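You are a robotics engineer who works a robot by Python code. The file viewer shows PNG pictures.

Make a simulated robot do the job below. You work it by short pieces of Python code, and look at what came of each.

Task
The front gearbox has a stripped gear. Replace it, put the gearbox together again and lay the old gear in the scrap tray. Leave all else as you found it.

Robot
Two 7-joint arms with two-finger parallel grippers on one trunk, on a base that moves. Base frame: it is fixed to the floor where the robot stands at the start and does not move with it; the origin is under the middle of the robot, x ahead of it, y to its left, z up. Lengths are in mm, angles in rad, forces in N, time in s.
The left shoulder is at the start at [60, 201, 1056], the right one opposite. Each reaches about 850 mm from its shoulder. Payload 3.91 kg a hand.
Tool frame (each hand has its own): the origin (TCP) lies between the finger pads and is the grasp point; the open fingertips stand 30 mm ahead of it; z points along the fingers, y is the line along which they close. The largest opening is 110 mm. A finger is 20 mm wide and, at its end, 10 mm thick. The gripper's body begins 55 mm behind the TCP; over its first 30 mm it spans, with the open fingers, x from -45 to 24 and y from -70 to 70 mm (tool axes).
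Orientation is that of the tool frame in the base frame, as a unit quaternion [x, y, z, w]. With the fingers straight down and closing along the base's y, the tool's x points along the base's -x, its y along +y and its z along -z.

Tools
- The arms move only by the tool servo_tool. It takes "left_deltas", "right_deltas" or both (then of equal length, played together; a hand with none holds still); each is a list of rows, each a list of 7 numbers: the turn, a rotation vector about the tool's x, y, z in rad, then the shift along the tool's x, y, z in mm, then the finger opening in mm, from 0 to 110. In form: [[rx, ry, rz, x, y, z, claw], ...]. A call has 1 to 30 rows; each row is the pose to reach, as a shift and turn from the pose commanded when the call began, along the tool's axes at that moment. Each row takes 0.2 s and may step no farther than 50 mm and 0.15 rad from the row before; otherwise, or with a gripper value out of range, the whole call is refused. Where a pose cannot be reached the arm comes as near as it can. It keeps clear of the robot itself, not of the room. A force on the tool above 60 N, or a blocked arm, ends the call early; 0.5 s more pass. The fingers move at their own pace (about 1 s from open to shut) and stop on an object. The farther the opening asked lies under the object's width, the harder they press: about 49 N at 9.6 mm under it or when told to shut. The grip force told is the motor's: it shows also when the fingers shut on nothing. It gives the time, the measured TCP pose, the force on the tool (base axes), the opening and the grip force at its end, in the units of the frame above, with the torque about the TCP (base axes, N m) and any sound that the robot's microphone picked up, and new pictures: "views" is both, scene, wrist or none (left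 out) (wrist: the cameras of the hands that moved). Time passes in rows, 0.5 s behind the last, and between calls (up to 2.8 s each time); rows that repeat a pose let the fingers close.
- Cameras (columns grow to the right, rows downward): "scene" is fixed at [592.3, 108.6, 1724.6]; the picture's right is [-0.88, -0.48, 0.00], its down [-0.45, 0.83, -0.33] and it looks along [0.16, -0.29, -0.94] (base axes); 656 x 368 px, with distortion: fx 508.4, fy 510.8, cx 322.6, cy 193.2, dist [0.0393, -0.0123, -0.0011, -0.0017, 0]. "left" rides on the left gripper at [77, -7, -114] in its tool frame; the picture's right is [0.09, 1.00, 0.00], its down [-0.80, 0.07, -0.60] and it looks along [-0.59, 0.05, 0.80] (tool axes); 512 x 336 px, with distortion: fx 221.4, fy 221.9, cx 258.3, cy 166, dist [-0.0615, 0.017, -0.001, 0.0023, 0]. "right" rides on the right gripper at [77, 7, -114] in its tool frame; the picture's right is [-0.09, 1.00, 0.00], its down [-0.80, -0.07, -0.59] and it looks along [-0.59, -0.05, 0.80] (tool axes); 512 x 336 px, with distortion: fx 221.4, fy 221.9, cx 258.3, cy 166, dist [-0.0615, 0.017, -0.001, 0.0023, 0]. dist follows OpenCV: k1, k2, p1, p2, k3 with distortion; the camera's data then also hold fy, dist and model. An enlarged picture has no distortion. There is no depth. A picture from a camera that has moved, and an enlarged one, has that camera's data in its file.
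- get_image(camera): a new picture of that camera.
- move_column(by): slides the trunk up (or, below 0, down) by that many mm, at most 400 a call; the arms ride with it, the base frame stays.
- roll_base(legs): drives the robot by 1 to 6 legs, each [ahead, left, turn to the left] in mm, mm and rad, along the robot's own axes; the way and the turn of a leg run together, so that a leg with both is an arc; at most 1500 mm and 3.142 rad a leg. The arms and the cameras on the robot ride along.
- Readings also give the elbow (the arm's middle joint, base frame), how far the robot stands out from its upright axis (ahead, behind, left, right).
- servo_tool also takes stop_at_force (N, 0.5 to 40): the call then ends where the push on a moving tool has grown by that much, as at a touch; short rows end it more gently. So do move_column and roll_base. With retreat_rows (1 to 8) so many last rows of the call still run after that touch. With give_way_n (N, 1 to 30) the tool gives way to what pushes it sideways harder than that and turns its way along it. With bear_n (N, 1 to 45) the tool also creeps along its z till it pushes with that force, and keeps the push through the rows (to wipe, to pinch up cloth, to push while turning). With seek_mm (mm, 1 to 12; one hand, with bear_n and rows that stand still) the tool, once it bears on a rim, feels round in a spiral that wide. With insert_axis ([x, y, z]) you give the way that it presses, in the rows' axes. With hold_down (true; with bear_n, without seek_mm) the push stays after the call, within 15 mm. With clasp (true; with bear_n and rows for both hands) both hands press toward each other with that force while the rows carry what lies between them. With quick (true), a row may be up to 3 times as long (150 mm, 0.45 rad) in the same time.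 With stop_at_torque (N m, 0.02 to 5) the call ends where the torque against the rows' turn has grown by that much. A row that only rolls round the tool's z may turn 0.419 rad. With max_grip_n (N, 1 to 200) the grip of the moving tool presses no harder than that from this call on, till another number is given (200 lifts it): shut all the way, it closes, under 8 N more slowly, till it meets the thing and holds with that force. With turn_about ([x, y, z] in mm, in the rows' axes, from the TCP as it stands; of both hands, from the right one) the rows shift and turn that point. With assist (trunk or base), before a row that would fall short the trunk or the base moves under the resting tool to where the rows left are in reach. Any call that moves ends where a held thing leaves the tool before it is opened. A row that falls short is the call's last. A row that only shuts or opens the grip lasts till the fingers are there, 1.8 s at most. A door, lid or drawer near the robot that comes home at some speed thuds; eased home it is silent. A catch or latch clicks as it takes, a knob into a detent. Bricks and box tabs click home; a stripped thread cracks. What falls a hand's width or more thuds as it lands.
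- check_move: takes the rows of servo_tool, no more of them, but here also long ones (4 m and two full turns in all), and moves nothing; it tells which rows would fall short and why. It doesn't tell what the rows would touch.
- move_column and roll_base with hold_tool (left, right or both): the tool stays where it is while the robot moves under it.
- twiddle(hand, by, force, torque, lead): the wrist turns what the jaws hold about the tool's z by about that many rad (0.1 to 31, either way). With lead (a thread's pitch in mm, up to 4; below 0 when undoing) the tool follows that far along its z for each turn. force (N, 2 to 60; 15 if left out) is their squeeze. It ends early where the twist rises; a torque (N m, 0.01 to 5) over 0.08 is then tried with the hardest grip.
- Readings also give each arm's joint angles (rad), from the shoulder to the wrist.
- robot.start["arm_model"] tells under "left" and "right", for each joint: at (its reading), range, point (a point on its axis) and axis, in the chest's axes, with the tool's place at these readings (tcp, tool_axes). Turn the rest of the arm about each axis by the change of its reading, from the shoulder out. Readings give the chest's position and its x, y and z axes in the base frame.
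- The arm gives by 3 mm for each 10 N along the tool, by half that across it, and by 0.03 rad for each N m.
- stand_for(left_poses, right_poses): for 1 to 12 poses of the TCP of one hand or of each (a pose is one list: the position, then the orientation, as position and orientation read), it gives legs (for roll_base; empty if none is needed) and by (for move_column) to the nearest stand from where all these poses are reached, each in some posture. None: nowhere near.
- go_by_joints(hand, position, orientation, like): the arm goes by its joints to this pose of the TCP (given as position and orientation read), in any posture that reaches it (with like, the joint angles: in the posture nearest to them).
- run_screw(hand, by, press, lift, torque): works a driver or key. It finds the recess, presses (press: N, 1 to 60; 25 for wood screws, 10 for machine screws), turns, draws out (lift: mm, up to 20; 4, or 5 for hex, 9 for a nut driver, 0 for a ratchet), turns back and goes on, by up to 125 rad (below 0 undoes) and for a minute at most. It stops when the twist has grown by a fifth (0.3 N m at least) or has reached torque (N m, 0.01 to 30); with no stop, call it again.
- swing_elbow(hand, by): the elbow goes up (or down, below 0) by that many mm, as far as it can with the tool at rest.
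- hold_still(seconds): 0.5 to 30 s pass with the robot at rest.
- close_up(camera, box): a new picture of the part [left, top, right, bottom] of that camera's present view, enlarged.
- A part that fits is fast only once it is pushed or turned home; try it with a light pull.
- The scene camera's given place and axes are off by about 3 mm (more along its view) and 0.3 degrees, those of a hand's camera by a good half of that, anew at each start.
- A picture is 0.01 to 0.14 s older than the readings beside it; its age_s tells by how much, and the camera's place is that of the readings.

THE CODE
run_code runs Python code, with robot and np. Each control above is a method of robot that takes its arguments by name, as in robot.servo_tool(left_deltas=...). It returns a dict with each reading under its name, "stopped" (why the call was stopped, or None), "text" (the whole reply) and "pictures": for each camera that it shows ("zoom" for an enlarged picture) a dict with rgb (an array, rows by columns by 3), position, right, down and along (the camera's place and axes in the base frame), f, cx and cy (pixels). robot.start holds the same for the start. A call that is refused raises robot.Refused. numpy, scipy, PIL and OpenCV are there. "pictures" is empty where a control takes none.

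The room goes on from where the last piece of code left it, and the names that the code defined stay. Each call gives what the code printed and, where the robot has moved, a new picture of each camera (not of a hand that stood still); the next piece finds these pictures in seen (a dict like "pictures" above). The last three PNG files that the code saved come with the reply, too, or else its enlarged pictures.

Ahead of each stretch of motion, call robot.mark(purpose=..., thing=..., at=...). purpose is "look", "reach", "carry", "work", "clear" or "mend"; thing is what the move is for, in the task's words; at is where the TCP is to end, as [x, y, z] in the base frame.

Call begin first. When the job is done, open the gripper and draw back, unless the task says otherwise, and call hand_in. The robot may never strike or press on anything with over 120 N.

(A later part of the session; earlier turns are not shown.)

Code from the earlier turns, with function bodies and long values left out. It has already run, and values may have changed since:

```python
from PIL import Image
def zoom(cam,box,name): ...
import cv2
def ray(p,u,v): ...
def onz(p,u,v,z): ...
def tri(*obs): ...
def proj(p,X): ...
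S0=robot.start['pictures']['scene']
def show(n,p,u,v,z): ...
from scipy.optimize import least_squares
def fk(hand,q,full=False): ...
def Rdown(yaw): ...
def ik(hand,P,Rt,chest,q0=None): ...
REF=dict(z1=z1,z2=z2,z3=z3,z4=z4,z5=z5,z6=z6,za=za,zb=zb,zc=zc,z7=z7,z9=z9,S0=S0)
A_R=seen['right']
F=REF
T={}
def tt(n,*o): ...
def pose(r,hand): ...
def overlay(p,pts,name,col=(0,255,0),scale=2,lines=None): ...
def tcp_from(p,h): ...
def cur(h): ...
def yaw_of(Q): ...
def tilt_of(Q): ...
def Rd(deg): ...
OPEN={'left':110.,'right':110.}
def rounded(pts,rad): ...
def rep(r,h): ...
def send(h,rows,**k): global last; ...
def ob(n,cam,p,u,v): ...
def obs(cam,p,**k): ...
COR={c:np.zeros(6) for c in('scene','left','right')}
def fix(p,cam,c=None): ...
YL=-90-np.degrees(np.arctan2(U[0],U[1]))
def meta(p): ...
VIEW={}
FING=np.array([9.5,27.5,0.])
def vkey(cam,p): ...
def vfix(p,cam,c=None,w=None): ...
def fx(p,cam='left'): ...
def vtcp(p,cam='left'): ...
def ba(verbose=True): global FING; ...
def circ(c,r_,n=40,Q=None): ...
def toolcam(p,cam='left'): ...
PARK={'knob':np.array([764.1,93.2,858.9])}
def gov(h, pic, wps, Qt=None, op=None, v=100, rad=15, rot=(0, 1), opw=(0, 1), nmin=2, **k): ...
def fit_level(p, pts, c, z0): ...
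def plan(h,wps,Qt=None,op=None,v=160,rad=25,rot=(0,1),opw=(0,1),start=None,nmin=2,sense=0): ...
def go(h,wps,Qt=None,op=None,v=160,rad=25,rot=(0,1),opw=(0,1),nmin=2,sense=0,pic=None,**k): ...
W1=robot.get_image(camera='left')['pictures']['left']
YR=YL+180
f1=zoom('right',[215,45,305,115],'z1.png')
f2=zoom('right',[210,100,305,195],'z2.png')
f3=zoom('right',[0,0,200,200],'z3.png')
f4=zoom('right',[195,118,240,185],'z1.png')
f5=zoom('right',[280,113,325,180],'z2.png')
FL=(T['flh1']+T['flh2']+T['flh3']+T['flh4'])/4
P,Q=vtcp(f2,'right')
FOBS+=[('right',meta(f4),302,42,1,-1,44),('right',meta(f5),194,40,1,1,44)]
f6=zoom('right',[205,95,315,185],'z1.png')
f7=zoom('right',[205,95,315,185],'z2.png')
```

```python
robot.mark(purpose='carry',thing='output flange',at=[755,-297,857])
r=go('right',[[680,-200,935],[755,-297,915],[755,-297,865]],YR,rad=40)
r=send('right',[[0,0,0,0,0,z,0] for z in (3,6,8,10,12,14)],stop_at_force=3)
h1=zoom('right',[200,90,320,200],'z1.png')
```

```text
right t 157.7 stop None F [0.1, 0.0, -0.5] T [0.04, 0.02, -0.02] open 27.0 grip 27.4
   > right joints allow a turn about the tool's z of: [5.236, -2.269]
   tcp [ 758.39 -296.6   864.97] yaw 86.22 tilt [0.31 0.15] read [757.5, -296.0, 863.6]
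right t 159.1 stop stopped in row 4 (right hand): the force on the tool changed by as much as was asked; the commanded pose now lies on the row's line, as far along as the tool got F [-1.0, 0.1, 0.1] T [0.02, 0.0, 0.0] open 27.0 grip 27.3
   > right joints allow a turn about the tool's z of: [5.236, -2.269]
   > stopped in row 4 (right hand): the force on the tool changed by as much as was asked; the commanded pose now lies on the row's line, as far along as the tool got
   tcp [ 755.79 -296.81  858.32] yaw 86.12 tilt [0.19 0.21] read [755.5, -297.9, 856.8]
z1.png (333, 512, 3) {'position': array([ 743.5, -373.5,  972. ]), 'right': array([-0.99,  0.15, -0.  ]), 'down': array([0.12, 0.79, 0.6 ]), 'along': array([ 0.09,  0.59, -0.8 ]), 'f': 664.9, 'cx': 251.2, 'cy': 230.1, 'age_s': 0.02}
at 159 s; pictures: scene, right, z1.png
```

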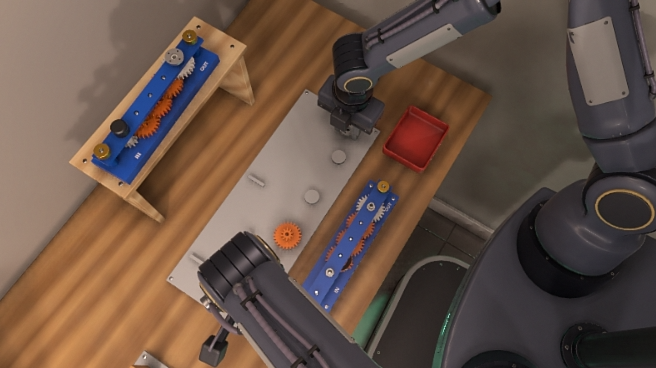

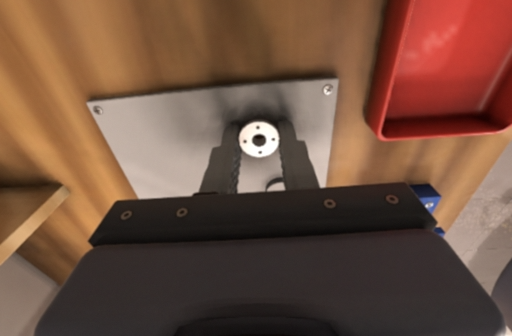

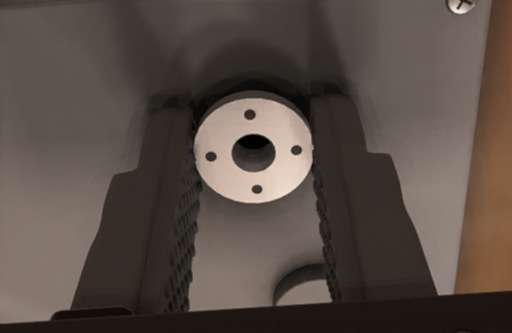

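```python
PARK['flange']=np.array([755.8,-296.8,858.])
obs('right',seen['right'],plFR=(327.5,89.5),plBR=(98,109.5));obs('left',F['z9'],plFR=(289,268));obs('scene',S0,plFR=(376.5,131),plBR=(307,93.5))
q=fx(f1,'right');S=T['studOUT']
angs=[np.degrees(np.arctan2(*(onz(q,u,v,884.5)-S)[[1,0]])) for u,v in[(233,29),(297,62),(307,101),(246,177),(208,168),(172,104),(181,141)]]
print(np.array(angs),np.array(angs)%30)
va=np.degrees(np.angle(np.mean(np.exp(1j*np.radians(angs)*12))))/12;print('vertex dir',va)
yw=(va+15)%30;print('yaw',yw)
robot.mark(purpose='clear',thing='output flange',at=[755.8,-296.8,900])
r=send('right',[[0,0,0,0,0,0,38]])
robot.mark(purpose='reach',thing='OUT nut',at=[S[0],S[1],930])
P,Q=cur('right')
r=go('right',[[P[0],P[1],935],[S[0],S[1],955],[S[0],S[1],930]],yw,34,rad=35,rot=(0.15,0.85),opw=(0.3,1))
o1=zoom('right',[215,85,305,160],'z1.png')
o2=zoom('right',[290,60,470,190],'z2.png')
```

```text
[ -94.57 -153.96  174.91   87.02   52.9   -10.23   20.66] [25.43 26.04 24.91 27.02 22.9  19.77 20.66]
vertex dir -6.124003468552597
yaw 8.875996531447402
right t 159.8 stop None F [-0.8, 0.4, -0.4] T [0.0, 0.0, -0.02] open 37.9 grip 0.0
   > right joints allow a turn about the tool's z of: [5.236, -2.269]
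   tcp [ 755.29 -296.5   858.72] yaw 86.13 tilt [0.14 0.22] read [755.1, -297.5, 857.1]
right t 163.9 stop None F [0.4, -0.6, -0.4] T [-0.02, 0.02, -0.01] open 34.1 grip 0.1
   > right joints allow a turn about the tool's z of: [3.84, -4.189]
   tcp [ 641.27 -205.52  927.96] yaw 9.27 tilt [-0.15 -0.38] read [640.9, -205.6, 926.5]
z1.png (333, 512, 3) {'position': array([ 564.6, -210.5, 1042.2]), 'right': array([-0.07,  1.  , -0.01]), 'down': array([0.8 , 0.06, 0.59]), 'along': array([ 0.59,  0.04, -0.81]), 'f': 973.5, 'cx': 248.8, 'cy': 358.9, 'age_s': 0.032}
z2.png (333, 512, 3) {'position': array([ 564.6, -210.5, 1042.2]), 'right': array([-0.07,  1.  , -0.01]), 'down': array([0.8 , 0.06, 0.59]), 'along': array([ 0.59,  0.04, -0.81]), 'f': 543.7, 'cx': -54.3, 'cy': 270.9, 'age_s': 0.032}
at 164 s; pictures: scene, right, z1.png, z2.png
```

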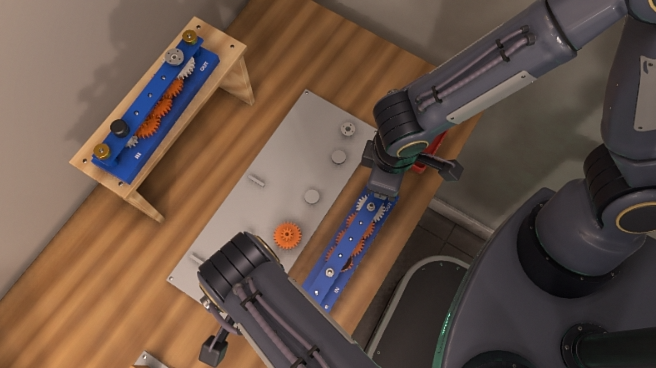

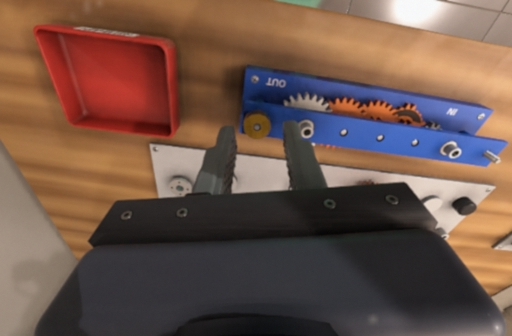

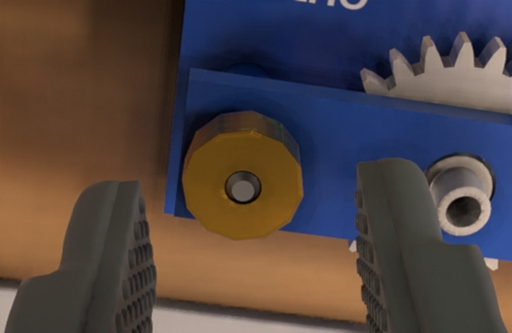

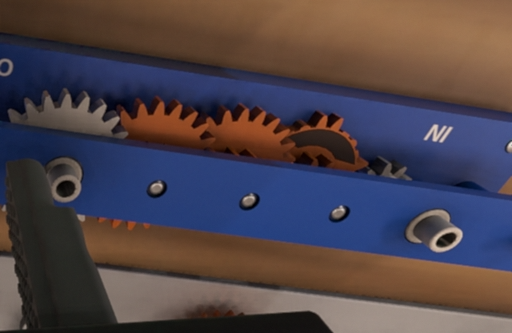

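```python
o3=zoom('right',[235,60,305,105],'z3.png')
RV=seen['right']
obs('right',o1,studOUT=(242,189),spigO=(464,212))
obs('right',o2,pin3=(156,188),pin2=(249,200),pin1=(340,212),spig=(447,240))
obs('right',RV,scrOUTn=(255,79.3),plFR=(155.5,148.5),scrINn=(482,116.3),studIN=(498,161))
FOBS+=[('right',meta(o1),138,183,1,-1,34.1),('right',meta(o1),358,163,1,1,34.1)]
ba(False);print(COR['right'],FING)
S=T['studOUT'];P,Q=vtcp(o1,'right');print('tcp',P,yaw_of(Q),tilt_of(Q),'stud',S,Q.inv().apply(S-P))
print(proj(fx(o3,'right'),T['scrOUTn']))
```

```text
z3.png (333, 512, 3) {'position': array([ 564.6, -210.5, 1042.2]), 'right': array([-0.07,  1.  , -0.01]), 'down': array([0.8 , 0.06, 0.59]), 'along': array([ 0.59,  0.04, -0.81]), 'f': 1597.5, 'cx': 171.2, 'cy': 773.1, 'age_s': 0.032}
rms 0.5964174287621206
[-0.44 -0.69 -1.33 -0.49 -1.57 -0.37] [ 9.53 28.92  0.66]
tcp [ 641.55 -204.84  928.09] 9.236908448095782 [-0.1  -0.39] stud [ 642.16 -206.92  884.87] [-0.39 -1.87 43.23]
[143.32 141.74]
at 164 s; pictures: z3.png
```

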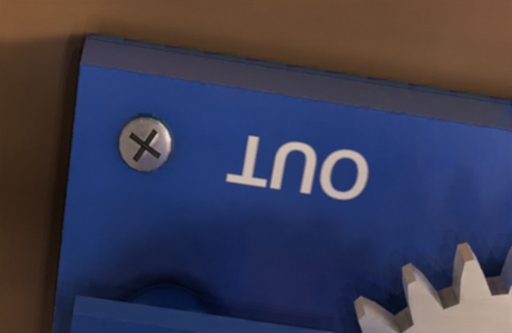

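```python
obs('right',o3,scrOUTn=(145,145))
robot.mark(purpose='reach',thing='OUT nut',at=[S[0],S[1],905])
r=go('right',[[S[0],S[1],905]],yw,30,v=60,pic=o1)
robot.mark(purpose='work',thing='OUT nut',at=[S[0],S[1],912])
r=robot.twiddle(hand='right',by=-31,force=20,torque=0.6,lead=-1.0);last=r;rep(r,'right')
P,Q=cur('right');print(P,yaw_of(Q),tilt_of(Q),r['right_joint angles'])
n5=zoom('right',[215,95,305,175],'z1.png')
```

```text
right t 165.0 stop None F [0.1, 0.1, -0.2] T [0.01, 0.01, 0.02] open 29.7 grip 0.1
   > right joints allow a turn about the tool's z of: [3.84, -4.189]
   tcp [ 641.94 -207.37  905.61] yaw 8.75 tilt [-0.09  0.34] read [643.3, -208.4, 905.1]
right t 236.8 stop None F [-0.6, 0.4, -0.5] T [0.03, 0.02, -0.03] open 32.5 grip 0.1
   > fingers rolled: -19.548
   > strokes: 7
[ 640.52 -208.63  909.62] -131.19386864872897 [-0.24  0.55] [0.188, 0.67, 0.682, 2.046, -0.923, 0.962, -2.882]
z1.png (333, 512, 3) {'position': array([ 696.7, -156.3, 1023.9]), 'right': array([ 0.69, -0.72, -0.01]), 'down': array([-0.58, -0.56,  0.59]), 'along': array([-0.43, -0.4 , -0.81]), 'f': 916.2, 'cx': 249.2, 'cy': 295.3, 'age_s': 0.032}
at 237 s; pictures: scene, right, z1.png
```

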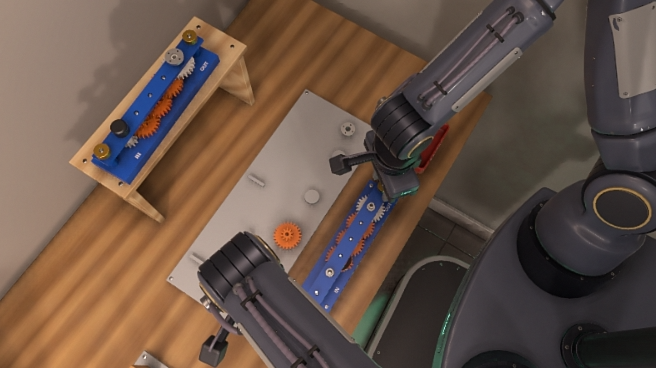

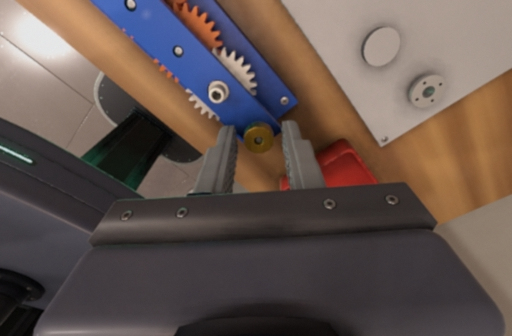

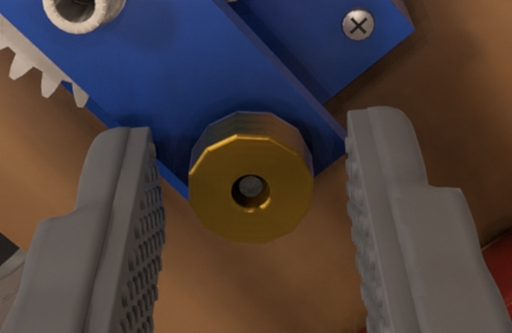

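```python
o4=zoom('right',[115,0,305,115],'z2.png');o5=zoom('right',[345,15,465,150],'z3.png');o6=n5
r=robot.twiddle(hand='right',by=-31,force=15,lead=-1.0);last=r;rep(r,'right')
P,Q=cur('right');print(P,yaw_of(Q),tilt_of(Q),r['right_joint angles'])
n5=zoom('right',[215,95,305,175],'z1.png')
```

```text
z2.png (333, 512, 3) {'position': array([ 696.7, -156.3, 1023.9]), 'right': array([ 0.69, -0.72, -0.01]), 'down': array([-0.58, -0.56,  0.59]), 'along': array([-0.43, -0.4 , -0.81]), 'f': 569.8, 'cx': 388.8, 'cy': 455.6, 'age_s': 0.032}
z3.png (333, 512, 3) {'position': array([ 696.7, -156.3, 1023.9]), 'right': array([ 0.69, -0.72, -0.01]), 'down': array([-0.58, -0.56,  0.59]), 'along': array([-0.43, -0.4 , -0.81]), 'f': 519.5, 'cx': -100.1, 'cy': 370.3, 'age_s': 0.032}
right t 265.9 stop it has come off its thread and is still held F [-1.0, -0.3, 0.2] T [0.0, 0.03, 0.01] open 19.9 grip 12.7
   > fingers rolled: -6.109
   > strokes: 3
   > stopped: it has come off its thread and is still held
[ 642.02 -206.16  913.65] -140.94233823980076 [-0.52  0.44] [0.157, 0.648, 0.649, 2.037, -0.883, 0.958, -2.74]
z1.png (333, 512, 3) {'position': array([ 707. , -163.8, 1027.4]), 'right': array([ 0.56, -0.83, -0.01]), 'down': array([-0.66, -0.45,  0.6 ]), 'along': array([-0.5 , -0.33, -0.8 ]), 'f': 916.2, 'cx': 249.2, 'cy': 295.3, 'age_s': 0.044}
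at 266 s; pictures: scene, right, z2.png, z3.png, z1.png
```

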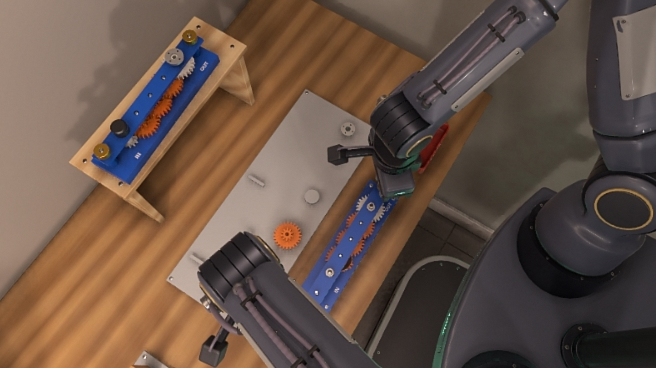

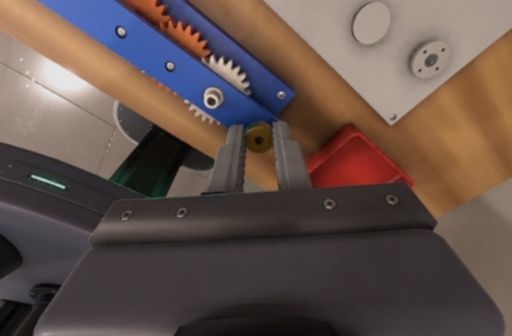

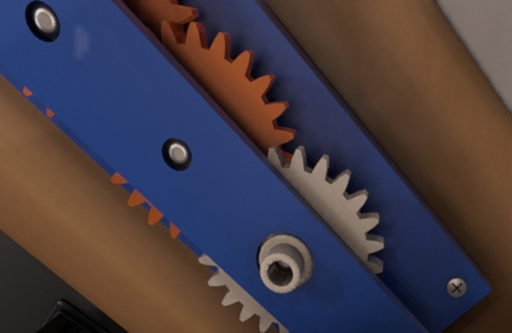

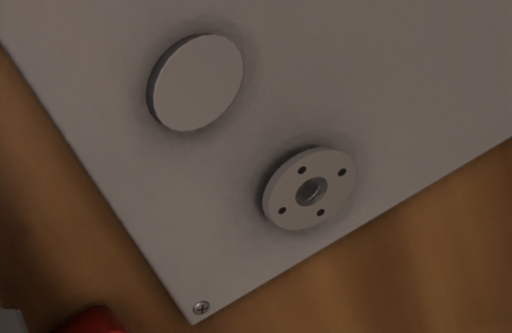

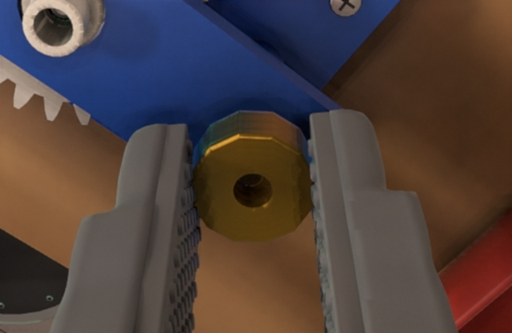

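```python
obs('right',o4,pin2=(43,19),pin3=(177,153),spigO=(280,273),scrOUTf=(456,288));obs('right',o5,disc3=(199,83),plFR=(201,308));obs('right',o6,scrOUTf=(357,25))
OPEN['right']=0.
robot.mark(purpose='carry',thing='OUT nut',at=[815,-295,860])
P,Q=cur('right')
r=go('right',[[P[0],P[1],950],[815,-295,935],[815,-295,868]],YR,rad=22,rot=(0.07,0.85),max_grip_n=20)
r=send('right',[[0,0,0,0,0,z,0] for z in (3,6,8,10,12,14)],stop_at_force=3)
h1=zoom('right',[200,90,320,200],'z1.png')
```

```text
right t 271.8 stop None F [1.2, 0.1, -0.6] T [-0.01, 0.0, -0.03] open 19.8 grip 18.6
   > right joints allow a turn about the tool's z of: [5.061, -2.094]
   tcp [ 814.49 -297.87  870.22] yaw 86.25 tilt [ 0.17 -0.23] read [815.2, -296.5, 869.7]
right t 273.5 stop stopped in row 6 (right hand): the force on the tool changed by as much as was asked; the commanded pose now lies on the row's line, as far along as the tool got F [-0.9, -0.3, -0.3] T [0.02, 0.0, -0.02] open 19.8 grip 19.1
   > right joints allow a turn about the tool's z of: [5.061, -2.094]
   > stopped in row 6 (right hand): the force on the tool changed by as much as was asked; the commanded pose now lies on the row's line, as far along as the tool got
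   tcp [ 815.24 -296.09  860.55] yaw 86.27 tilt [ 0.06 -0.19] read [815.2, -296.6, 859.7]
z1.png (333, 512, 3) {'position': array([ 803.4, -372. ,  974.8]), 'right': array([-0.99,  0.15, -0.  ]), 'down': array([0.12, 0.8 , 0.59]), 'along': array([ 0.09,  0.59, -0.81]), 'f': 664.9, 'cx': 251.2, 'cy': 230.1, 'age_s': 0.042}
at 273 s; pictures: scene, right, z1.png
```

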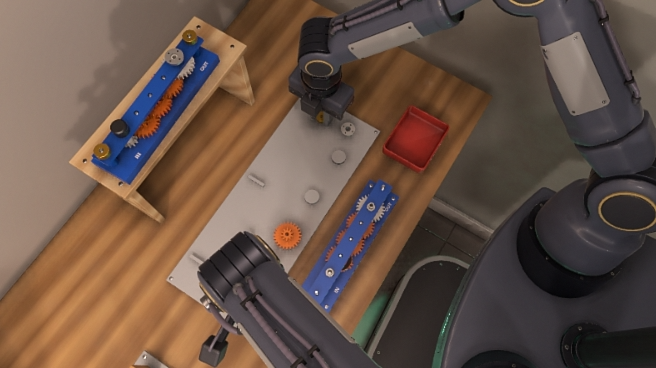

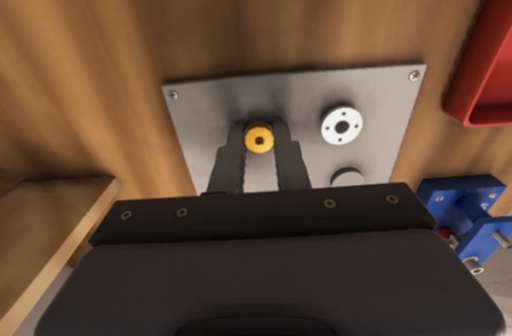

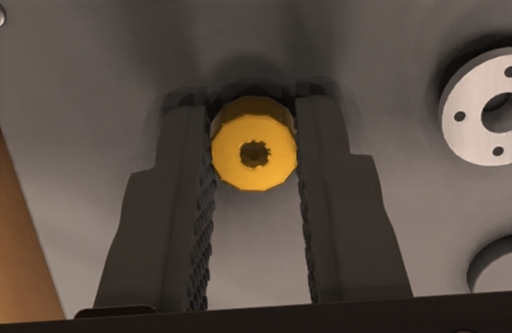

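```python
PARK['nutOUT']=np.array([815.2,-296.2,860.3])
obs('right',seen['right'],plFR=(414,76),plBR=(173.5,94.5))
for u,v in[(430,205),(520,252),(600,297),(435,197),(520,243)]: show('skirt',S0,u,v,0)
RS=robot.start['pictures']['right']
for u,v in[(172,0),(186,80),(203,165),(160,0),(177,90)]: show('skirt r',RS,u,v,0)
# tray rim from two right-camera views
for a,b in[((153,14),(35,27)),((265,10),(177,38)),((265,100),(177,137)),((172,104),(72,125))]:
    print(tri((fx(A_R,'right'),*a),(fx(RV,'right'),*b)))
ch=np.array(last['chest position'])
for P_,y_ in[([640,-480,1010],-3.8),([600,-470,1010],-3.8),([560,-450,1010],-3.8),([560,-480,1010],86)]:
    q,e=ik('right',np.array(P_,float),Rd(y_),ch,np.array(last['right_joint angles']));print(P_,q,e,fk('right',q,True)[2][3]+ch)
q,e=ik('left',np.array([635,-325,870.]),Rd(YL),ch,np.array(last['left_joint angles']));print(q,e,[p+ch for p in fk('left',q,True)[2][3:]])
```

```text
skirt [ 521.96 -561.75    0.  ]
skirt [ 180.54 -555.31    0.  ]
skirt [-105.97 -539.52    0.  ]
skirt [ 518.78 -597.55    0.  ]
skirt [ 192.06 -584.94    0.  ]
skirt r [ 272.15 -523.85    0.  ]
skirt r [ 589.26 -550.43    0.  ]
skirt r [1095.31 -585.12    0.  ]
skirt r [ 266.73 -572.78    0.  ]
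skirt r [ 631.95 -608.38    0.  ]
(array([ 585.91, -389.63,  845.13]), [0.6, 0.6])
(array([ 592.67, -283.7 ,  818.14]), [1.0, 1.0])
(array([ 682.47, -290.04,  838.12]), [0.5, 0.5])
(array([ 675.8 , -401.34,  838.9 ]), [0.1, 0.1])
[640, -480, 1010] [ 0.18  0.15 -0.14  1.84 -0.36  1.06 -0.1 ] 0.0016809952781952986 [ 370.78 -435.51 1366.23]
[600, -470, 1010] [ 0.23  0.03 -0.1   1.98 -0.38  1.04 -0.08] 0.0018982078234194028 [ 333.1  -430.6  1371.67]
[560, -450, 1010] [ 0.28 -0.09 -0.03  2.12 -0.39  1.04 -0.05] 0.002125456014176752 [ 293.38 -420.18 1374.23]
[560, -480, 1010] [ 0.25 -0.07 -0.15  2.07 -0.39  1.04 -1.72] 0.0018770062886400794 [ 297.8  -422.22 1373.9 ]
[-0.95  1.2  -0.08  1.29 -0.17  0.94 -0.61] 0.001609720823590648 [array([ 505.17, -108.34, 1258.24]), array([ 546.72, -177.65, 1199.59]), array([ 634.92, -325.02, 1075.  ]), array([ 634.96, -325.02, 1005.  ])]
at 273 s; pictures: none, as the robot has not moved
```

```python
robot.mark(purpose='clear',thing='OUT nut',at=[815,-296,900])
r=send('right',[[0,0,0,0,0,0,32]])
B=T['pin2']
robot.mark(purpose='reach',thing='bridge',at=[B[0],B[1],925])
P,Q=cur('right')
r=go('right',[[P[0],P[1],935],[B[0],B[1],955],[B[0],B[1],925]],YR,42,rad=35,opw=(0.3,1))
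p1=zoom('right',[220,0,305,75],'z1.png')
p2=zoom('right',[215,70,305,195],'z2.png')
p3=zoom('right',[0,0,200,200],'z3.png')
```

```text
right t 274.2 stop None F [-0.3, -0.3, -0.5] T [-0.01, -0.04, 0.0] open 31.6 grip 0.0
   > right joints allow a turn about the tool's z of: [5.061, -2.094]
   tcp [ 815.28 -295.99  859.14] yaw 86.28 tilt [-0.01 -0.2 ] read [814.5, -295.9, 860.0]
right t 277.4 stop None F [0.0, -0.2, 0.0] T [-0.01, -0.01, -0.02] open 41.7 grip 0.0
   > right joints allow a turn about the tool's z of: [4.712, -2.967]
   tcp [647.57 -96.8  925.36] yaw 86.27 tilt [-0.02 -0.25] read [647.9, -97.0, 924.1]
z1.png (333, 512, 3) {'position': array([ 635.9, -172.6, 1039.7]), 'right': array([-0.99,  0.15, -0.  ]), 'down': array([0.12, 0.8 , 0.59]), 'along': array([ 0.09,  0.58, -0.81]), 'f': 929.4, 'cx': 239.2, 'cy': 717.0, 'age_s': 0.033}
z2.png (333, 512, 3) {'position': array([ 635.9, -172.6, 1039.7]), 'right': array([-0.99,  0.15, -0.  ]), 'down': array([0.12, 0.8 , 0.59]), 'along': array([ 0.09,  0.58, -0.81]), 'f': 584.5, 'cx': 251.7, 'cy': 255.9, 'age_s': 0.033}
z3.png (333, 512, 3) {'position': array([ 635.9, -172.6, 1039.7]), 'right': array([-0.99,  0.15, -0.  ]), 'down': array([0.12, 0.8 , 0.59]), 'along': array([ 0.09,  0.58, -0.81]), 'f': 348.0, 'cx': 440.5, 'cy': 275.3, 'age_s': 0.033}
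at 277 s; pictures: scene, right, z1.png, z2.png, z3.png
```

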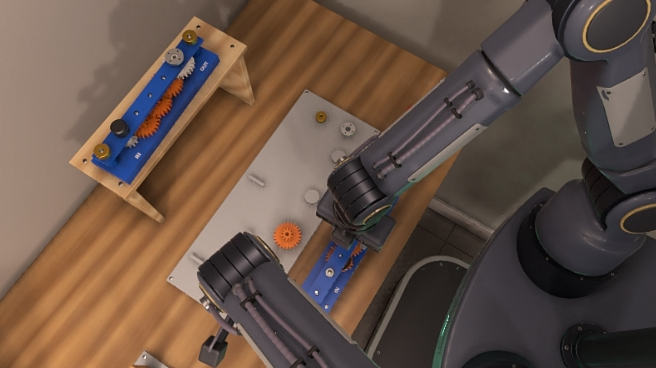

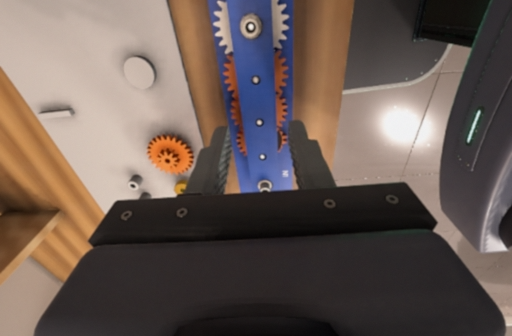

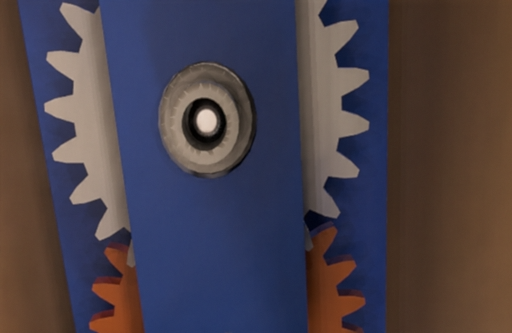

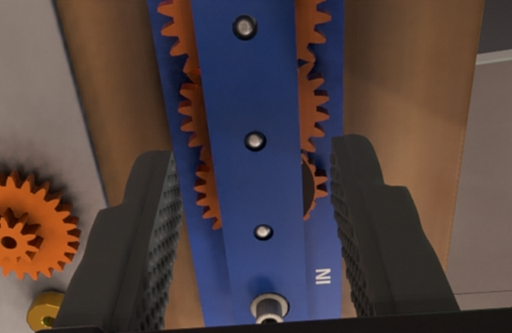

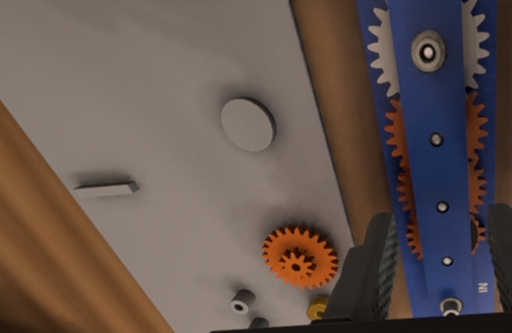

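```python
obs('right',p1,pin4=(206,121),spigO=(203,124))
obs('right',p2,pin3=(245,27),pin2=(255,141),pin1=(263,232.5))
obs('right',p3,disc2=(247,125),spare=(296,268),sock0=(239,307))
ba(False);print(COR['right'],FING)
B=T['pin2'];P,Q=vtcp(p2,'right');print('tcp',P,yaw_of(Q),tilt_of(Q),'pin2',B,Q.inv().apply(B-P))
U=(T['studIN']-T['studOUT']);U[2]=0;U/=np.linalg.norm(U);V=np.array([U[1],-U[0],0]);YL=-90-np.degrees(np.arctan2(U[0],U[1]));YR=YL+180;print(YL)
for n in('studIN','spig','pin1','pin2','pin3','spigO','studOUT'): print(n,T[n],(T[n]-B)@U,(T[n]-B)@V)
robot.mark(purpose='reach',thing='bridge',at=[B[0],B[1],893])
r=go('right',[[B[0],B[1],893]],YR,38,v=70,pic=p2)
p4=zoom('right',[205,0,315,195],'z1.png')
```

```text
rms 0.5968966319190706
[-0.43 -0.71 -1.64  0.31 -1.78  0.21] [ 9.58 29.21  0.74]
tcp [649.51 -97.72 924.58] 86.28309655256056 [ 0.1 -0.3] pin2 [649.53 -97.26 871.77] [-0.73  0.12 52.81]
-93.99970003741086
studIN [657.12  12.38 885.49] 109.9008885965029 -0.07906324278650263
spig [654.18 -28.96 882.12] 68.45982933928084 -0.12866138261013704
pin1 [651.81 -63.16 871.97] 34.17650505138158 -0.10694691788509406
pin2 [649.53 -97.26 871.77] 0.0 0.0
pin3 [ 647.18 -131.51  871.79] -34.325343330192936 0.036692350833105104
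spigO [ 645.   -165.89  881.85] -68.77407614744207 0.2675440278069246
studOUT [ 641.79 -206.91  885.02] -109.91963008339513 -0.0790632427865019
right t 278.6 stop None F [0.3, 0.1, -0.3] T [0.04, -0.01, 0.03] open 37.4 grip 0.0
   > right joints allow a turn about the tool's z of: [4.712, -2.967]
   tcp [647.59 -96.49 894.17] yaw 85.82 tilt [0.14 0.41] read [647.7, -96.1, 892.0]
z1.png (333, 512, 3) {'position': array([ 635. , -173.5, 1007.6]), 'right': array([-0.99,  0.16, -0.  ]), 'down': array([0.13, 0.79, 0.6 ]), 'along': array([ 0.1 ,  0.59, -0.8 ]), 'f': 368.1, 'cx': 253.7, 'cy': 284.4, 'age_s': 0.035}
at 279 s; pictures: scene, right, z1.png
```

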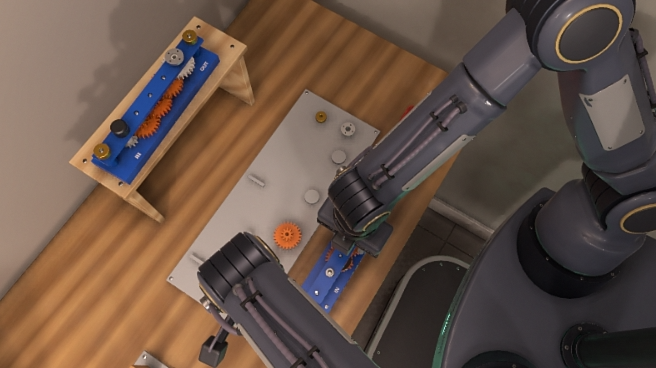

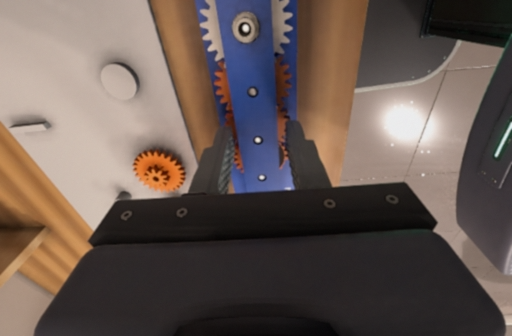

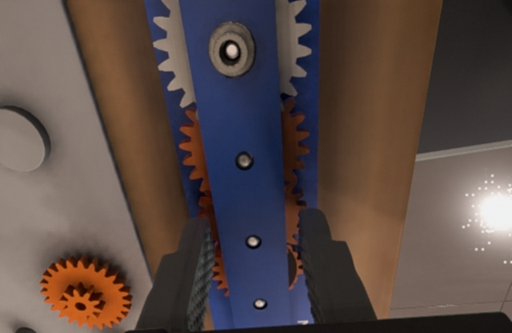

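```python
def pnp(cam,items,ret=False):
    # items: (picture, point name or xyz, u, v); fits the error of this one view
    def f(w):
        res=[]
        for p,n,u,v in items:
            X=T[n] if isinstance(n,str) else np.array(n);q=vfix(p,cam,None,w);dist=np.dot(X-q['position'],q['along'])
            res+=list((proj(q,X)-[u,v])/np.hypot(0.6,0.12*p['f']/dist))
        return np.r_[res,w/np.array([1.2]*3+[2.5]*3)]
    s=least_squares(f,np.zeros(6));VIEW[vkey(cam,items[0][0])]=s.x
    P,Q=vtcp(items[0][0],cam);print('pnp',s.x,'res',s.fun[:-6],'\n  tcp',P,'yaw %.2f'%yaw_of(Q),tilt_of(Q))
    for p,n,u,v in items:
        if isinstance(n,str): ob(n,cam,p,u,v)
    return P,Q
p5=zoom('right',[215,5,285,105],'z1.png');p6=zoom('right',[215,115,305,190],'z2.png')
```

```text
z1.png (333, 512, 3) {'position': array([ 635. , -173.5, 1007.6]), 'right': array([-0.99,  0.16, -0.  ]), 'down': array([0.13, 0.79, 0.6 ]), 'along': array([ 0.1 ,  0.59, -0.8 ]), 'f': 705.6, 'cx': 284.2, 'cy': 527.3, 'age_s': 0.035}
z2.png (333, 512, 3) {'position': array([ 635. , -173.5, 1007.6]), 'right': array([-0.99,  0.16, -0.  ]), 'down': array([0.13, 0.79, 0.6 ]), 'along': array([ 0.1 ,  0.59, -0.8 ]), 'f': 979.1, 'cx': 248.7, 'cy': 226.1, 'age_s': 0.035}
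at 279 s; pictures: z1.png, z2.png
```

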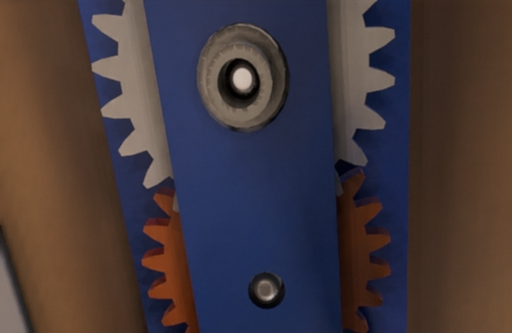

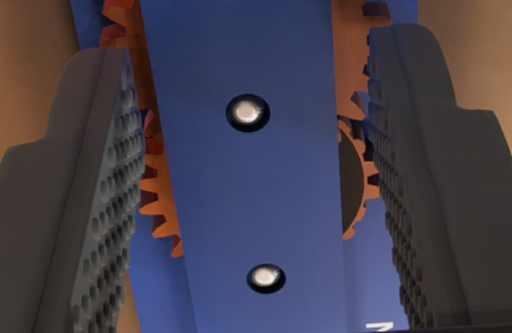

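```python
P,Q=pnp('right',[(p5,'pin3',266,290),(p6,'pin2',246.5,112),(p6,'pin1',264.5,276),(p5,'spigO',239,83),(p4,'spare',81,305)])
d=Q.inv().apply(T['pin2']-P);print(d)
tq=toolcam(p6,'right')
for a in [(140,0),(184,256),(332,0),(344,240)]:
    o,dd=ray(tq,*a);print('edge',o+dd*(d[2]-1.2-o[2])/dd[2])
```

```text
pnp [ 0.96  0.08 -1.18  0.73 -1.21  1.42] res [ 0.07 -0.81  0.02 -0.91 -0.02  0.39 -0.13  0.84 -0.1   0.9 ] 
  tcp [648.56 -96.41 892.99] yaw 85.90 [0.21 0.45]
[ 0.96 -0.97 21.22]
edge [ 21.53 -14.77  20.02]
edge [-26.36 -14.43  20.02]
edge [19.07 13.23 20.02]
edge [-25.28  13.62  20.02]
at 279 s; pictures: none, as the robot has not moved
```

```python
r=send('right',[[0,0,-0.007,0.9,-0.6,0,34],[0,0,-0.007,0.9,-0.6,0,0]],max_grip_n=35)
BR0=[zoom('right',[215,5,285,105],'z1.png'),zoom('right',[215,115,305,190],'z2.png')]
robot.mark(purpose='work',thing='bridge',at=[B[0],B[1],920])
r=send('right',[[0,0,0,0,0,-z,0] for z in (2,4,7,10,14,18,22,26)],stop_at_force=10)
p7=zoom('right',[190,0,330,195],'z3.png')
```

```text
right t 279.7 stop None F [0.6, -0.4, 0.0] T [0.01, 0.0, 0.0] open 27.3 grip 32.9
   > right joints allow a turn about the tool's z of: [4.712, -2.967]
   tcp [648.97 -98.74 891.8 ] yaw 86.29 tilt [-0.06  0.23] read [649.2, -97.2, 892.1]
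z1.png (333, 512, 3) {'position': array([ 637.4, -175.5, 1005.5]), 'right': array([-0.99,  0.15,  0.  ]), 'down': array([0.12, 0.79, 0.6 ]), 'along': array([ 0.09,  0.59, -0.8 ]), 'f': 705.6, 'cx': 284.2, 'cy': 527.3, 'age_s': 0.038}
z2.png (333, 512, 3) {'position': array([ 637.4, -175.5, 1005.5]), 'right': array([-0.99,  0.15,  0.  ]), 'down': array([0.12, 0.79, 0.6 ]), 'along': array([ 0.09,  0.59, -0.8 ]), 'f': 979.1, 'cx': 248.7, 'cy': 226.1, 'age_s': 0.038}
right t 282.1 stop None F [-0.2, 0.0, -1.1] T [-0.01, -0.03, 0.0] open 27.3 grip 33.1
   > right joints allow a turn about the tool's z of: [4.712, -2.967]
   tcp [649.83 -98.31 919.41] yaw 86.23 tilt [-0.12  0.25] read [651.0, -97.9, 919.5]
z3.png (333, 512, 3) {'position': array([ 638.3, -175.1, 1033.1]), 'right': array([-0.99,  0.15,  0.  ]), 'down': array([0.12, 0.79, 0.6 ]), 'along': array([ 0.09,  0.59, -0.8 ]), 'f': 367.3, 'cx': 253.8, 'cy': 284.3, 'age_s': 0.042}
at 282 s; pictures: scene, right, z1.png, z2.png, z3.png
```

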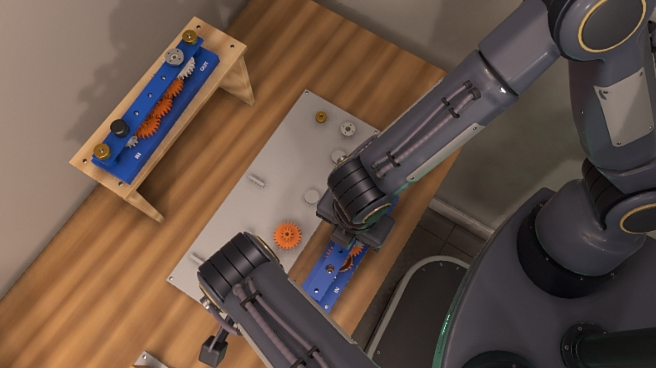

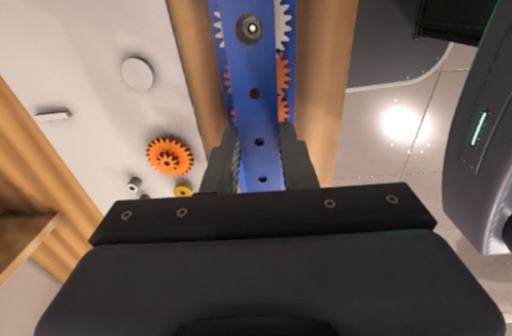

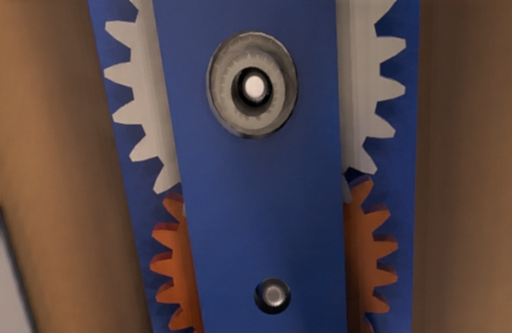

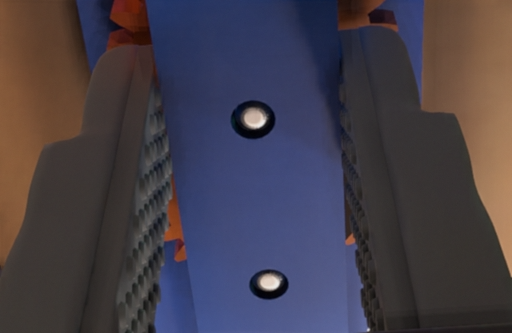

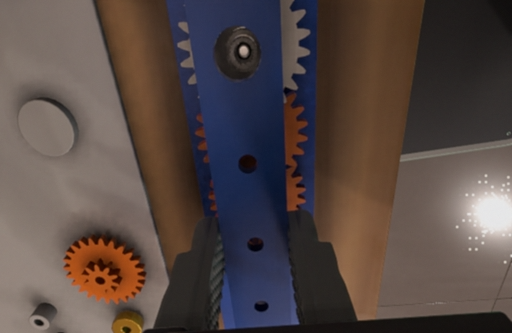

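```python
BR1=[zoom('right',[215,5,285,105],'z1.png'),zoom('right',[215,115,305,190],'z2.png'),p7]
robot.mark(purpose='carry',thing='bridge',at=[840,-420,950])
r=go('right',[[655,-104,950],[840,-420,950]],YR,rad=25,v=200)
print(r['right_elbow'],r['right_joint angles'])
s1=zoom('scene',[295,235,385,315],'z1.png');s2=zoom('scene',[320,175,410,255],'z2.png');s3=zoom('scene',[305,210,395,280],'z3.png')
```

```text
z1.png (333, 512, 3) {'position': array([ 638.3, -175.1, 1033.1]), 'right': array([-0.99,  0.15,  0.  ]), 'down': array([0.12, 0.79, 0.6 ]), 'along': array([ 0.09,  0.59, -0.8 ]), 'f': 705.6, 'cx': 284.2, 'cy': 527.3, 'age_s': 0.042}
z2.png (333, 512, 3) {'position': array([ 638.3, -175.1, 1033.1]), 'right': array([-0.99,  0.15,  0.  ]), 'down': array([0.12, 0.79, 0.6 ]), 'along': array([ 0.09,  0.59, -0.8 ]), 'f': 979.1, 'cx': 248.7, 'cy': 226.1, 'age_s': 0.042}
right t 285.8 stop None F [0.3, 0.5, -0.8] T [0.02, 0.01, 0.0] open 27.3 grip 32.3
   > right joints allow a turn about the tool's z of: [5.236, -1.745]
   tcp [ 839.86 -418.56  950.99] yaw 85.96 tilt [-0.08  0.15] read [839.3, -418.9, 950.2]
[546.7, -439.9, 1272.6] [0.206, 0.756, 0.148, 1.204, -0.485, 1.192, -1.419]
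z1.png (373, 656, 3) {'position': array([ 592.3,  108.6, 1724.6]), 'right': array([-0.88, -0.48,  0.  ]), 'down': array([-0.45,  0.83, -0.33]), 'along': array([ 0.16, -0.29, -0.94]), 'f': 2383.9, 'cx': 246.4, 'cy': -195.0, 'age_s': 0.036}
z2.png (373, 656, 3) {'position': array([ 592.3,  108.6, 1724.6]), 'right': array([-0.88, -0.48,  0.  ]), 'down': array([-0.45,  0.83, -0.33]), 'along': array([ 0.16, -0.29, -0.94]), 'f': 2383.9, 'cx': 129.2, 'cy': 84.7, 'age_s': 0.036}
z3.png (373, 656, 3) {'position': array([ 592.3,  108.6, 1724.6]), 'right': array([-0.88, -0.48,  0.  ]), 'down': array([-0.45,  0.83, -0.33]), 'along': array([ 0.16, -0.29, -0.94]), 'f': 2725.0, 'cx': 180.9, 'cy': -89.9, 'age_s': 0.036}
at 286 s; pictures: scene, right, z1.png, z2.png, z3.png
```

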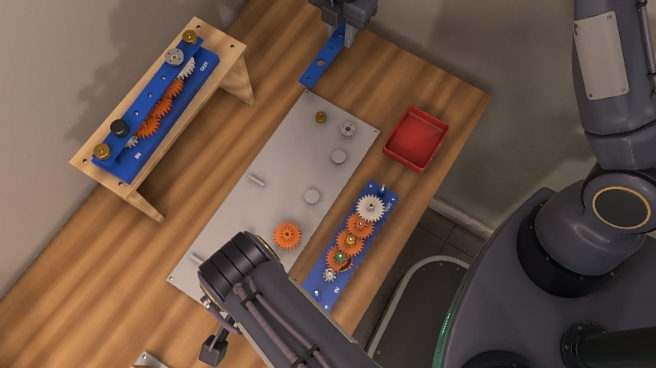

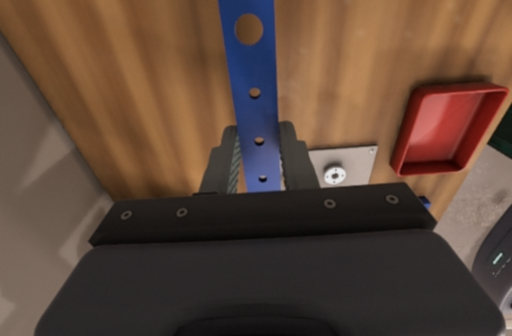

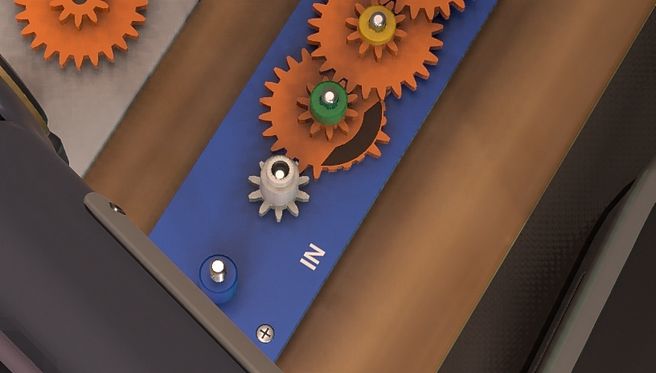

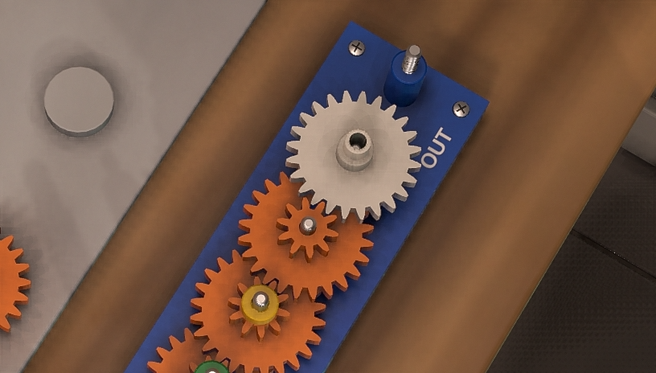

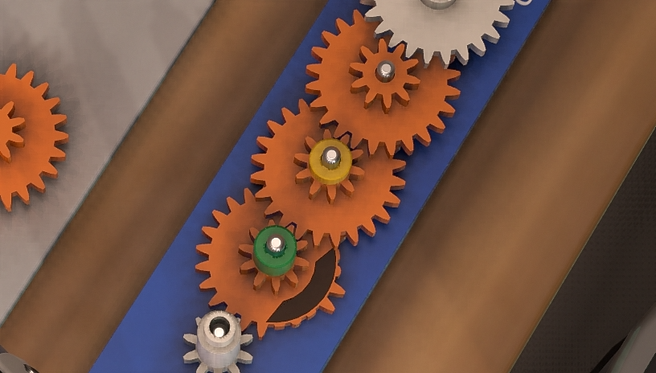

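```python
REF['open']=(s1,s2,s3)
G4=T['pin2']-68.65*U
robot.mark(purpose='reach',thing='output gear',at=[G4[0],G4[1],925])
r=go('left',[[G4[0],G4[1],965],[G4[0],G4[1],925]],YL,66,rad=35,v=200)
print(r['left_joint angles'],r['left_elbow'])
a1=zoom('left',[205,0,315,85],'z1.png');a2=zoom('left',[205,55,315,130],'z2.png');a3=zoom('left',[205,95,315,170],'z3.png')
```

```text
left t 288.5 stop None F [-0.7, 0.0, 0.2] T [0.0, -0.01, 0.04] open 65.8 grip 0.1
   > left joints allow a turn about the tool's z of: [2.793, -4.712]
   tcp [ 643.04 -165.79  927.2 ] yaw -93.98 tilt [0.03 0.3 ] read [642.0, -166.8, 926.5]
[-0.745, 0.775, -0.063, 1.759, -0.302, 0.86, -0.714] [494.8, 21.9, 1335.2]
z1.png (333, 512, 3) {'position': array([ 641.6,  -89.2, 1041.6]), 'right': array([1.  , 0.02, 0.  ]), 'down': array([ 0.01, -0.81,  0.59]), 'along': array([ 0.01, -0.59, -0.81]), 'f': 821.4, 'cx': 250.9, 'cy': 634.6, 'age_s': 0.043}
z2.png (333, 512, 3) {'position': array([ 641.6,  -89.2, 1041.6]), 'right': array([1.  , 0.02, 0.  ]), 'down': array([ 0.01, -0.81,  0.59]), 'along': array([ 0.01, -0.59, -0.81]), 'f': 960.2, 'cx': 249.3, 'cy': 488.5, 'age_s': 0.043}
z3.png (333, 512, 3) {'position': array([ 641.6,  -89.2, 1041.6]), 'right': array([1.  , 0.02, 0.  ]), 'down': array([ 0.01, -0.81,  0.59]), 'along': array([ 0.01, -0.59, -0.81]), 'f': 975.8, 'cx': 249.2, 'cy': 314.9, 'age_s': 0.043}
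at 289 s; pictures: scene, left, z1.png, z2.png, z3.png
```

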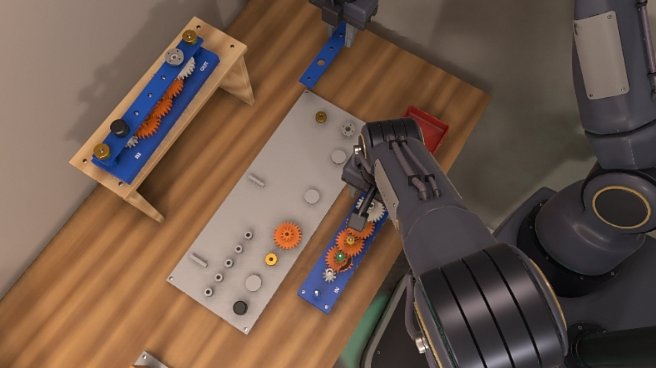

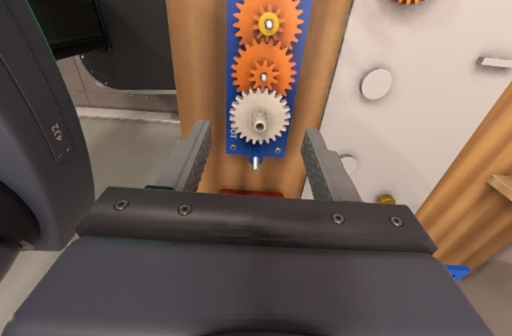

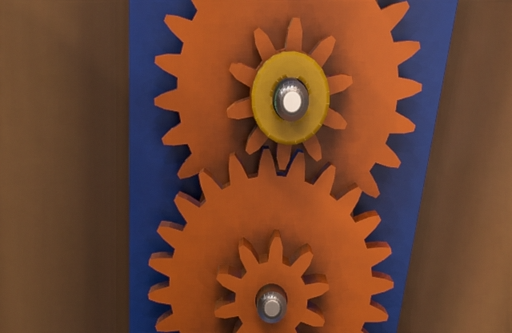

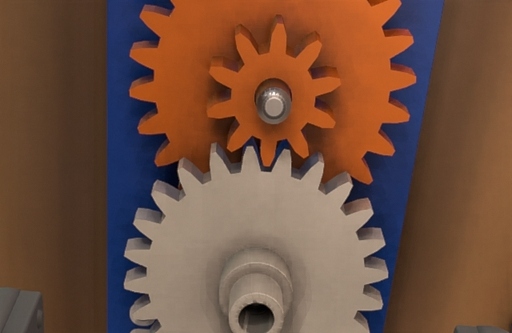

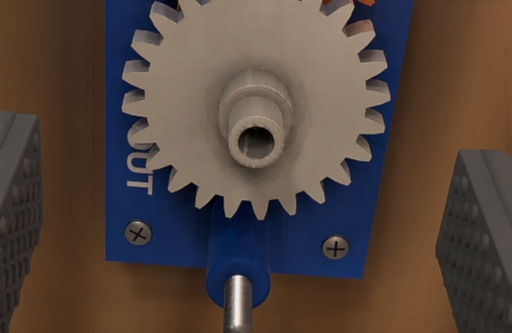

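```python
a4=zoom('left',[212,80,308,155],'z1.png')
P,Q=pnp('left',[(a1,'pin2',291.5,101),(a2,'pin3',273,104),(a3,'scrOUTn',137,234),(a3,'scrOUTf',335,248),(a3,'spigO',256,142)])
from scipy.ndimage import map_coordinates,gaussian_filter
from scipy.optimize import minimize
def projN(p,X):
    d=np.asarray(X,float)-p['position'];z=d@p['along'];x=d@p['right']/z;y=d@p['down']/z
    if 'dist' in p:
        k1,k2,p1,p2,k3=p['dist'];r2=x*x+y*y;s=1+k1*r2+k2*r2*r2
        x,y=x*s+2*p1*x*y+p2*(r2+2*x*x),y*s+p1*(r2+2*y*y)+2*p2*x*y
        return np.stack([p['cx']+p['f']*x,p['cy']+p['fy']*y],-1)
    return np.stack([p['cx']+p['f']*x,p['cy']+p['f']*y],-1)
def rect(p,c,half=32,s=12,name=None):
    g=np.arange(-half,half,1/s);X,Y=np.meshgrid(c[0]+g,c[1]-g)
    uv=projN(p,np.stack([X,Y,np.full_like(X,c[2])],-1)).astype(np.float32)
    im=cv2.remap(p['rgb'],uv[...,0],uv[...,1],cv2.INTER_CUBIC)
    if name: Image.fromarray(im).save(name)
    return im
im=rect(fx(a4),[G4[0],G4[1],866],name='z2.png')
im=rect(fx(a2),[T['pin3'][0],T['pin3'][1],866],half=16,s=24,name='z3.png')
```

```text
z1.png (333, 512, 3) {'position': array([ 641.6,  -89.2, 1041.6]), 'right': array([1.  , 0.02, 0.  ]), 'down': array([ 0.01, -0.81,  0.59]), 'along': array([ 0.01, -0.59, -0.81]), 'f': 972.4, 'cx': 248.9, 'cy': 380.8, 'age_s': 0.043}
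pnp [ 0.02 -0.44 -0.29  2.12  0.28 -0.31] res [-0.45 -1.08  0.2   1.79  0.23 -0.88 -0.62 -0.11  0.59  0.13] 
  tcp [ 643.06 -166.23  926.91] yaw -94.00 [0.02 0.42]
at 289 s; pictures: z1.png, z2.png, z3.png
```

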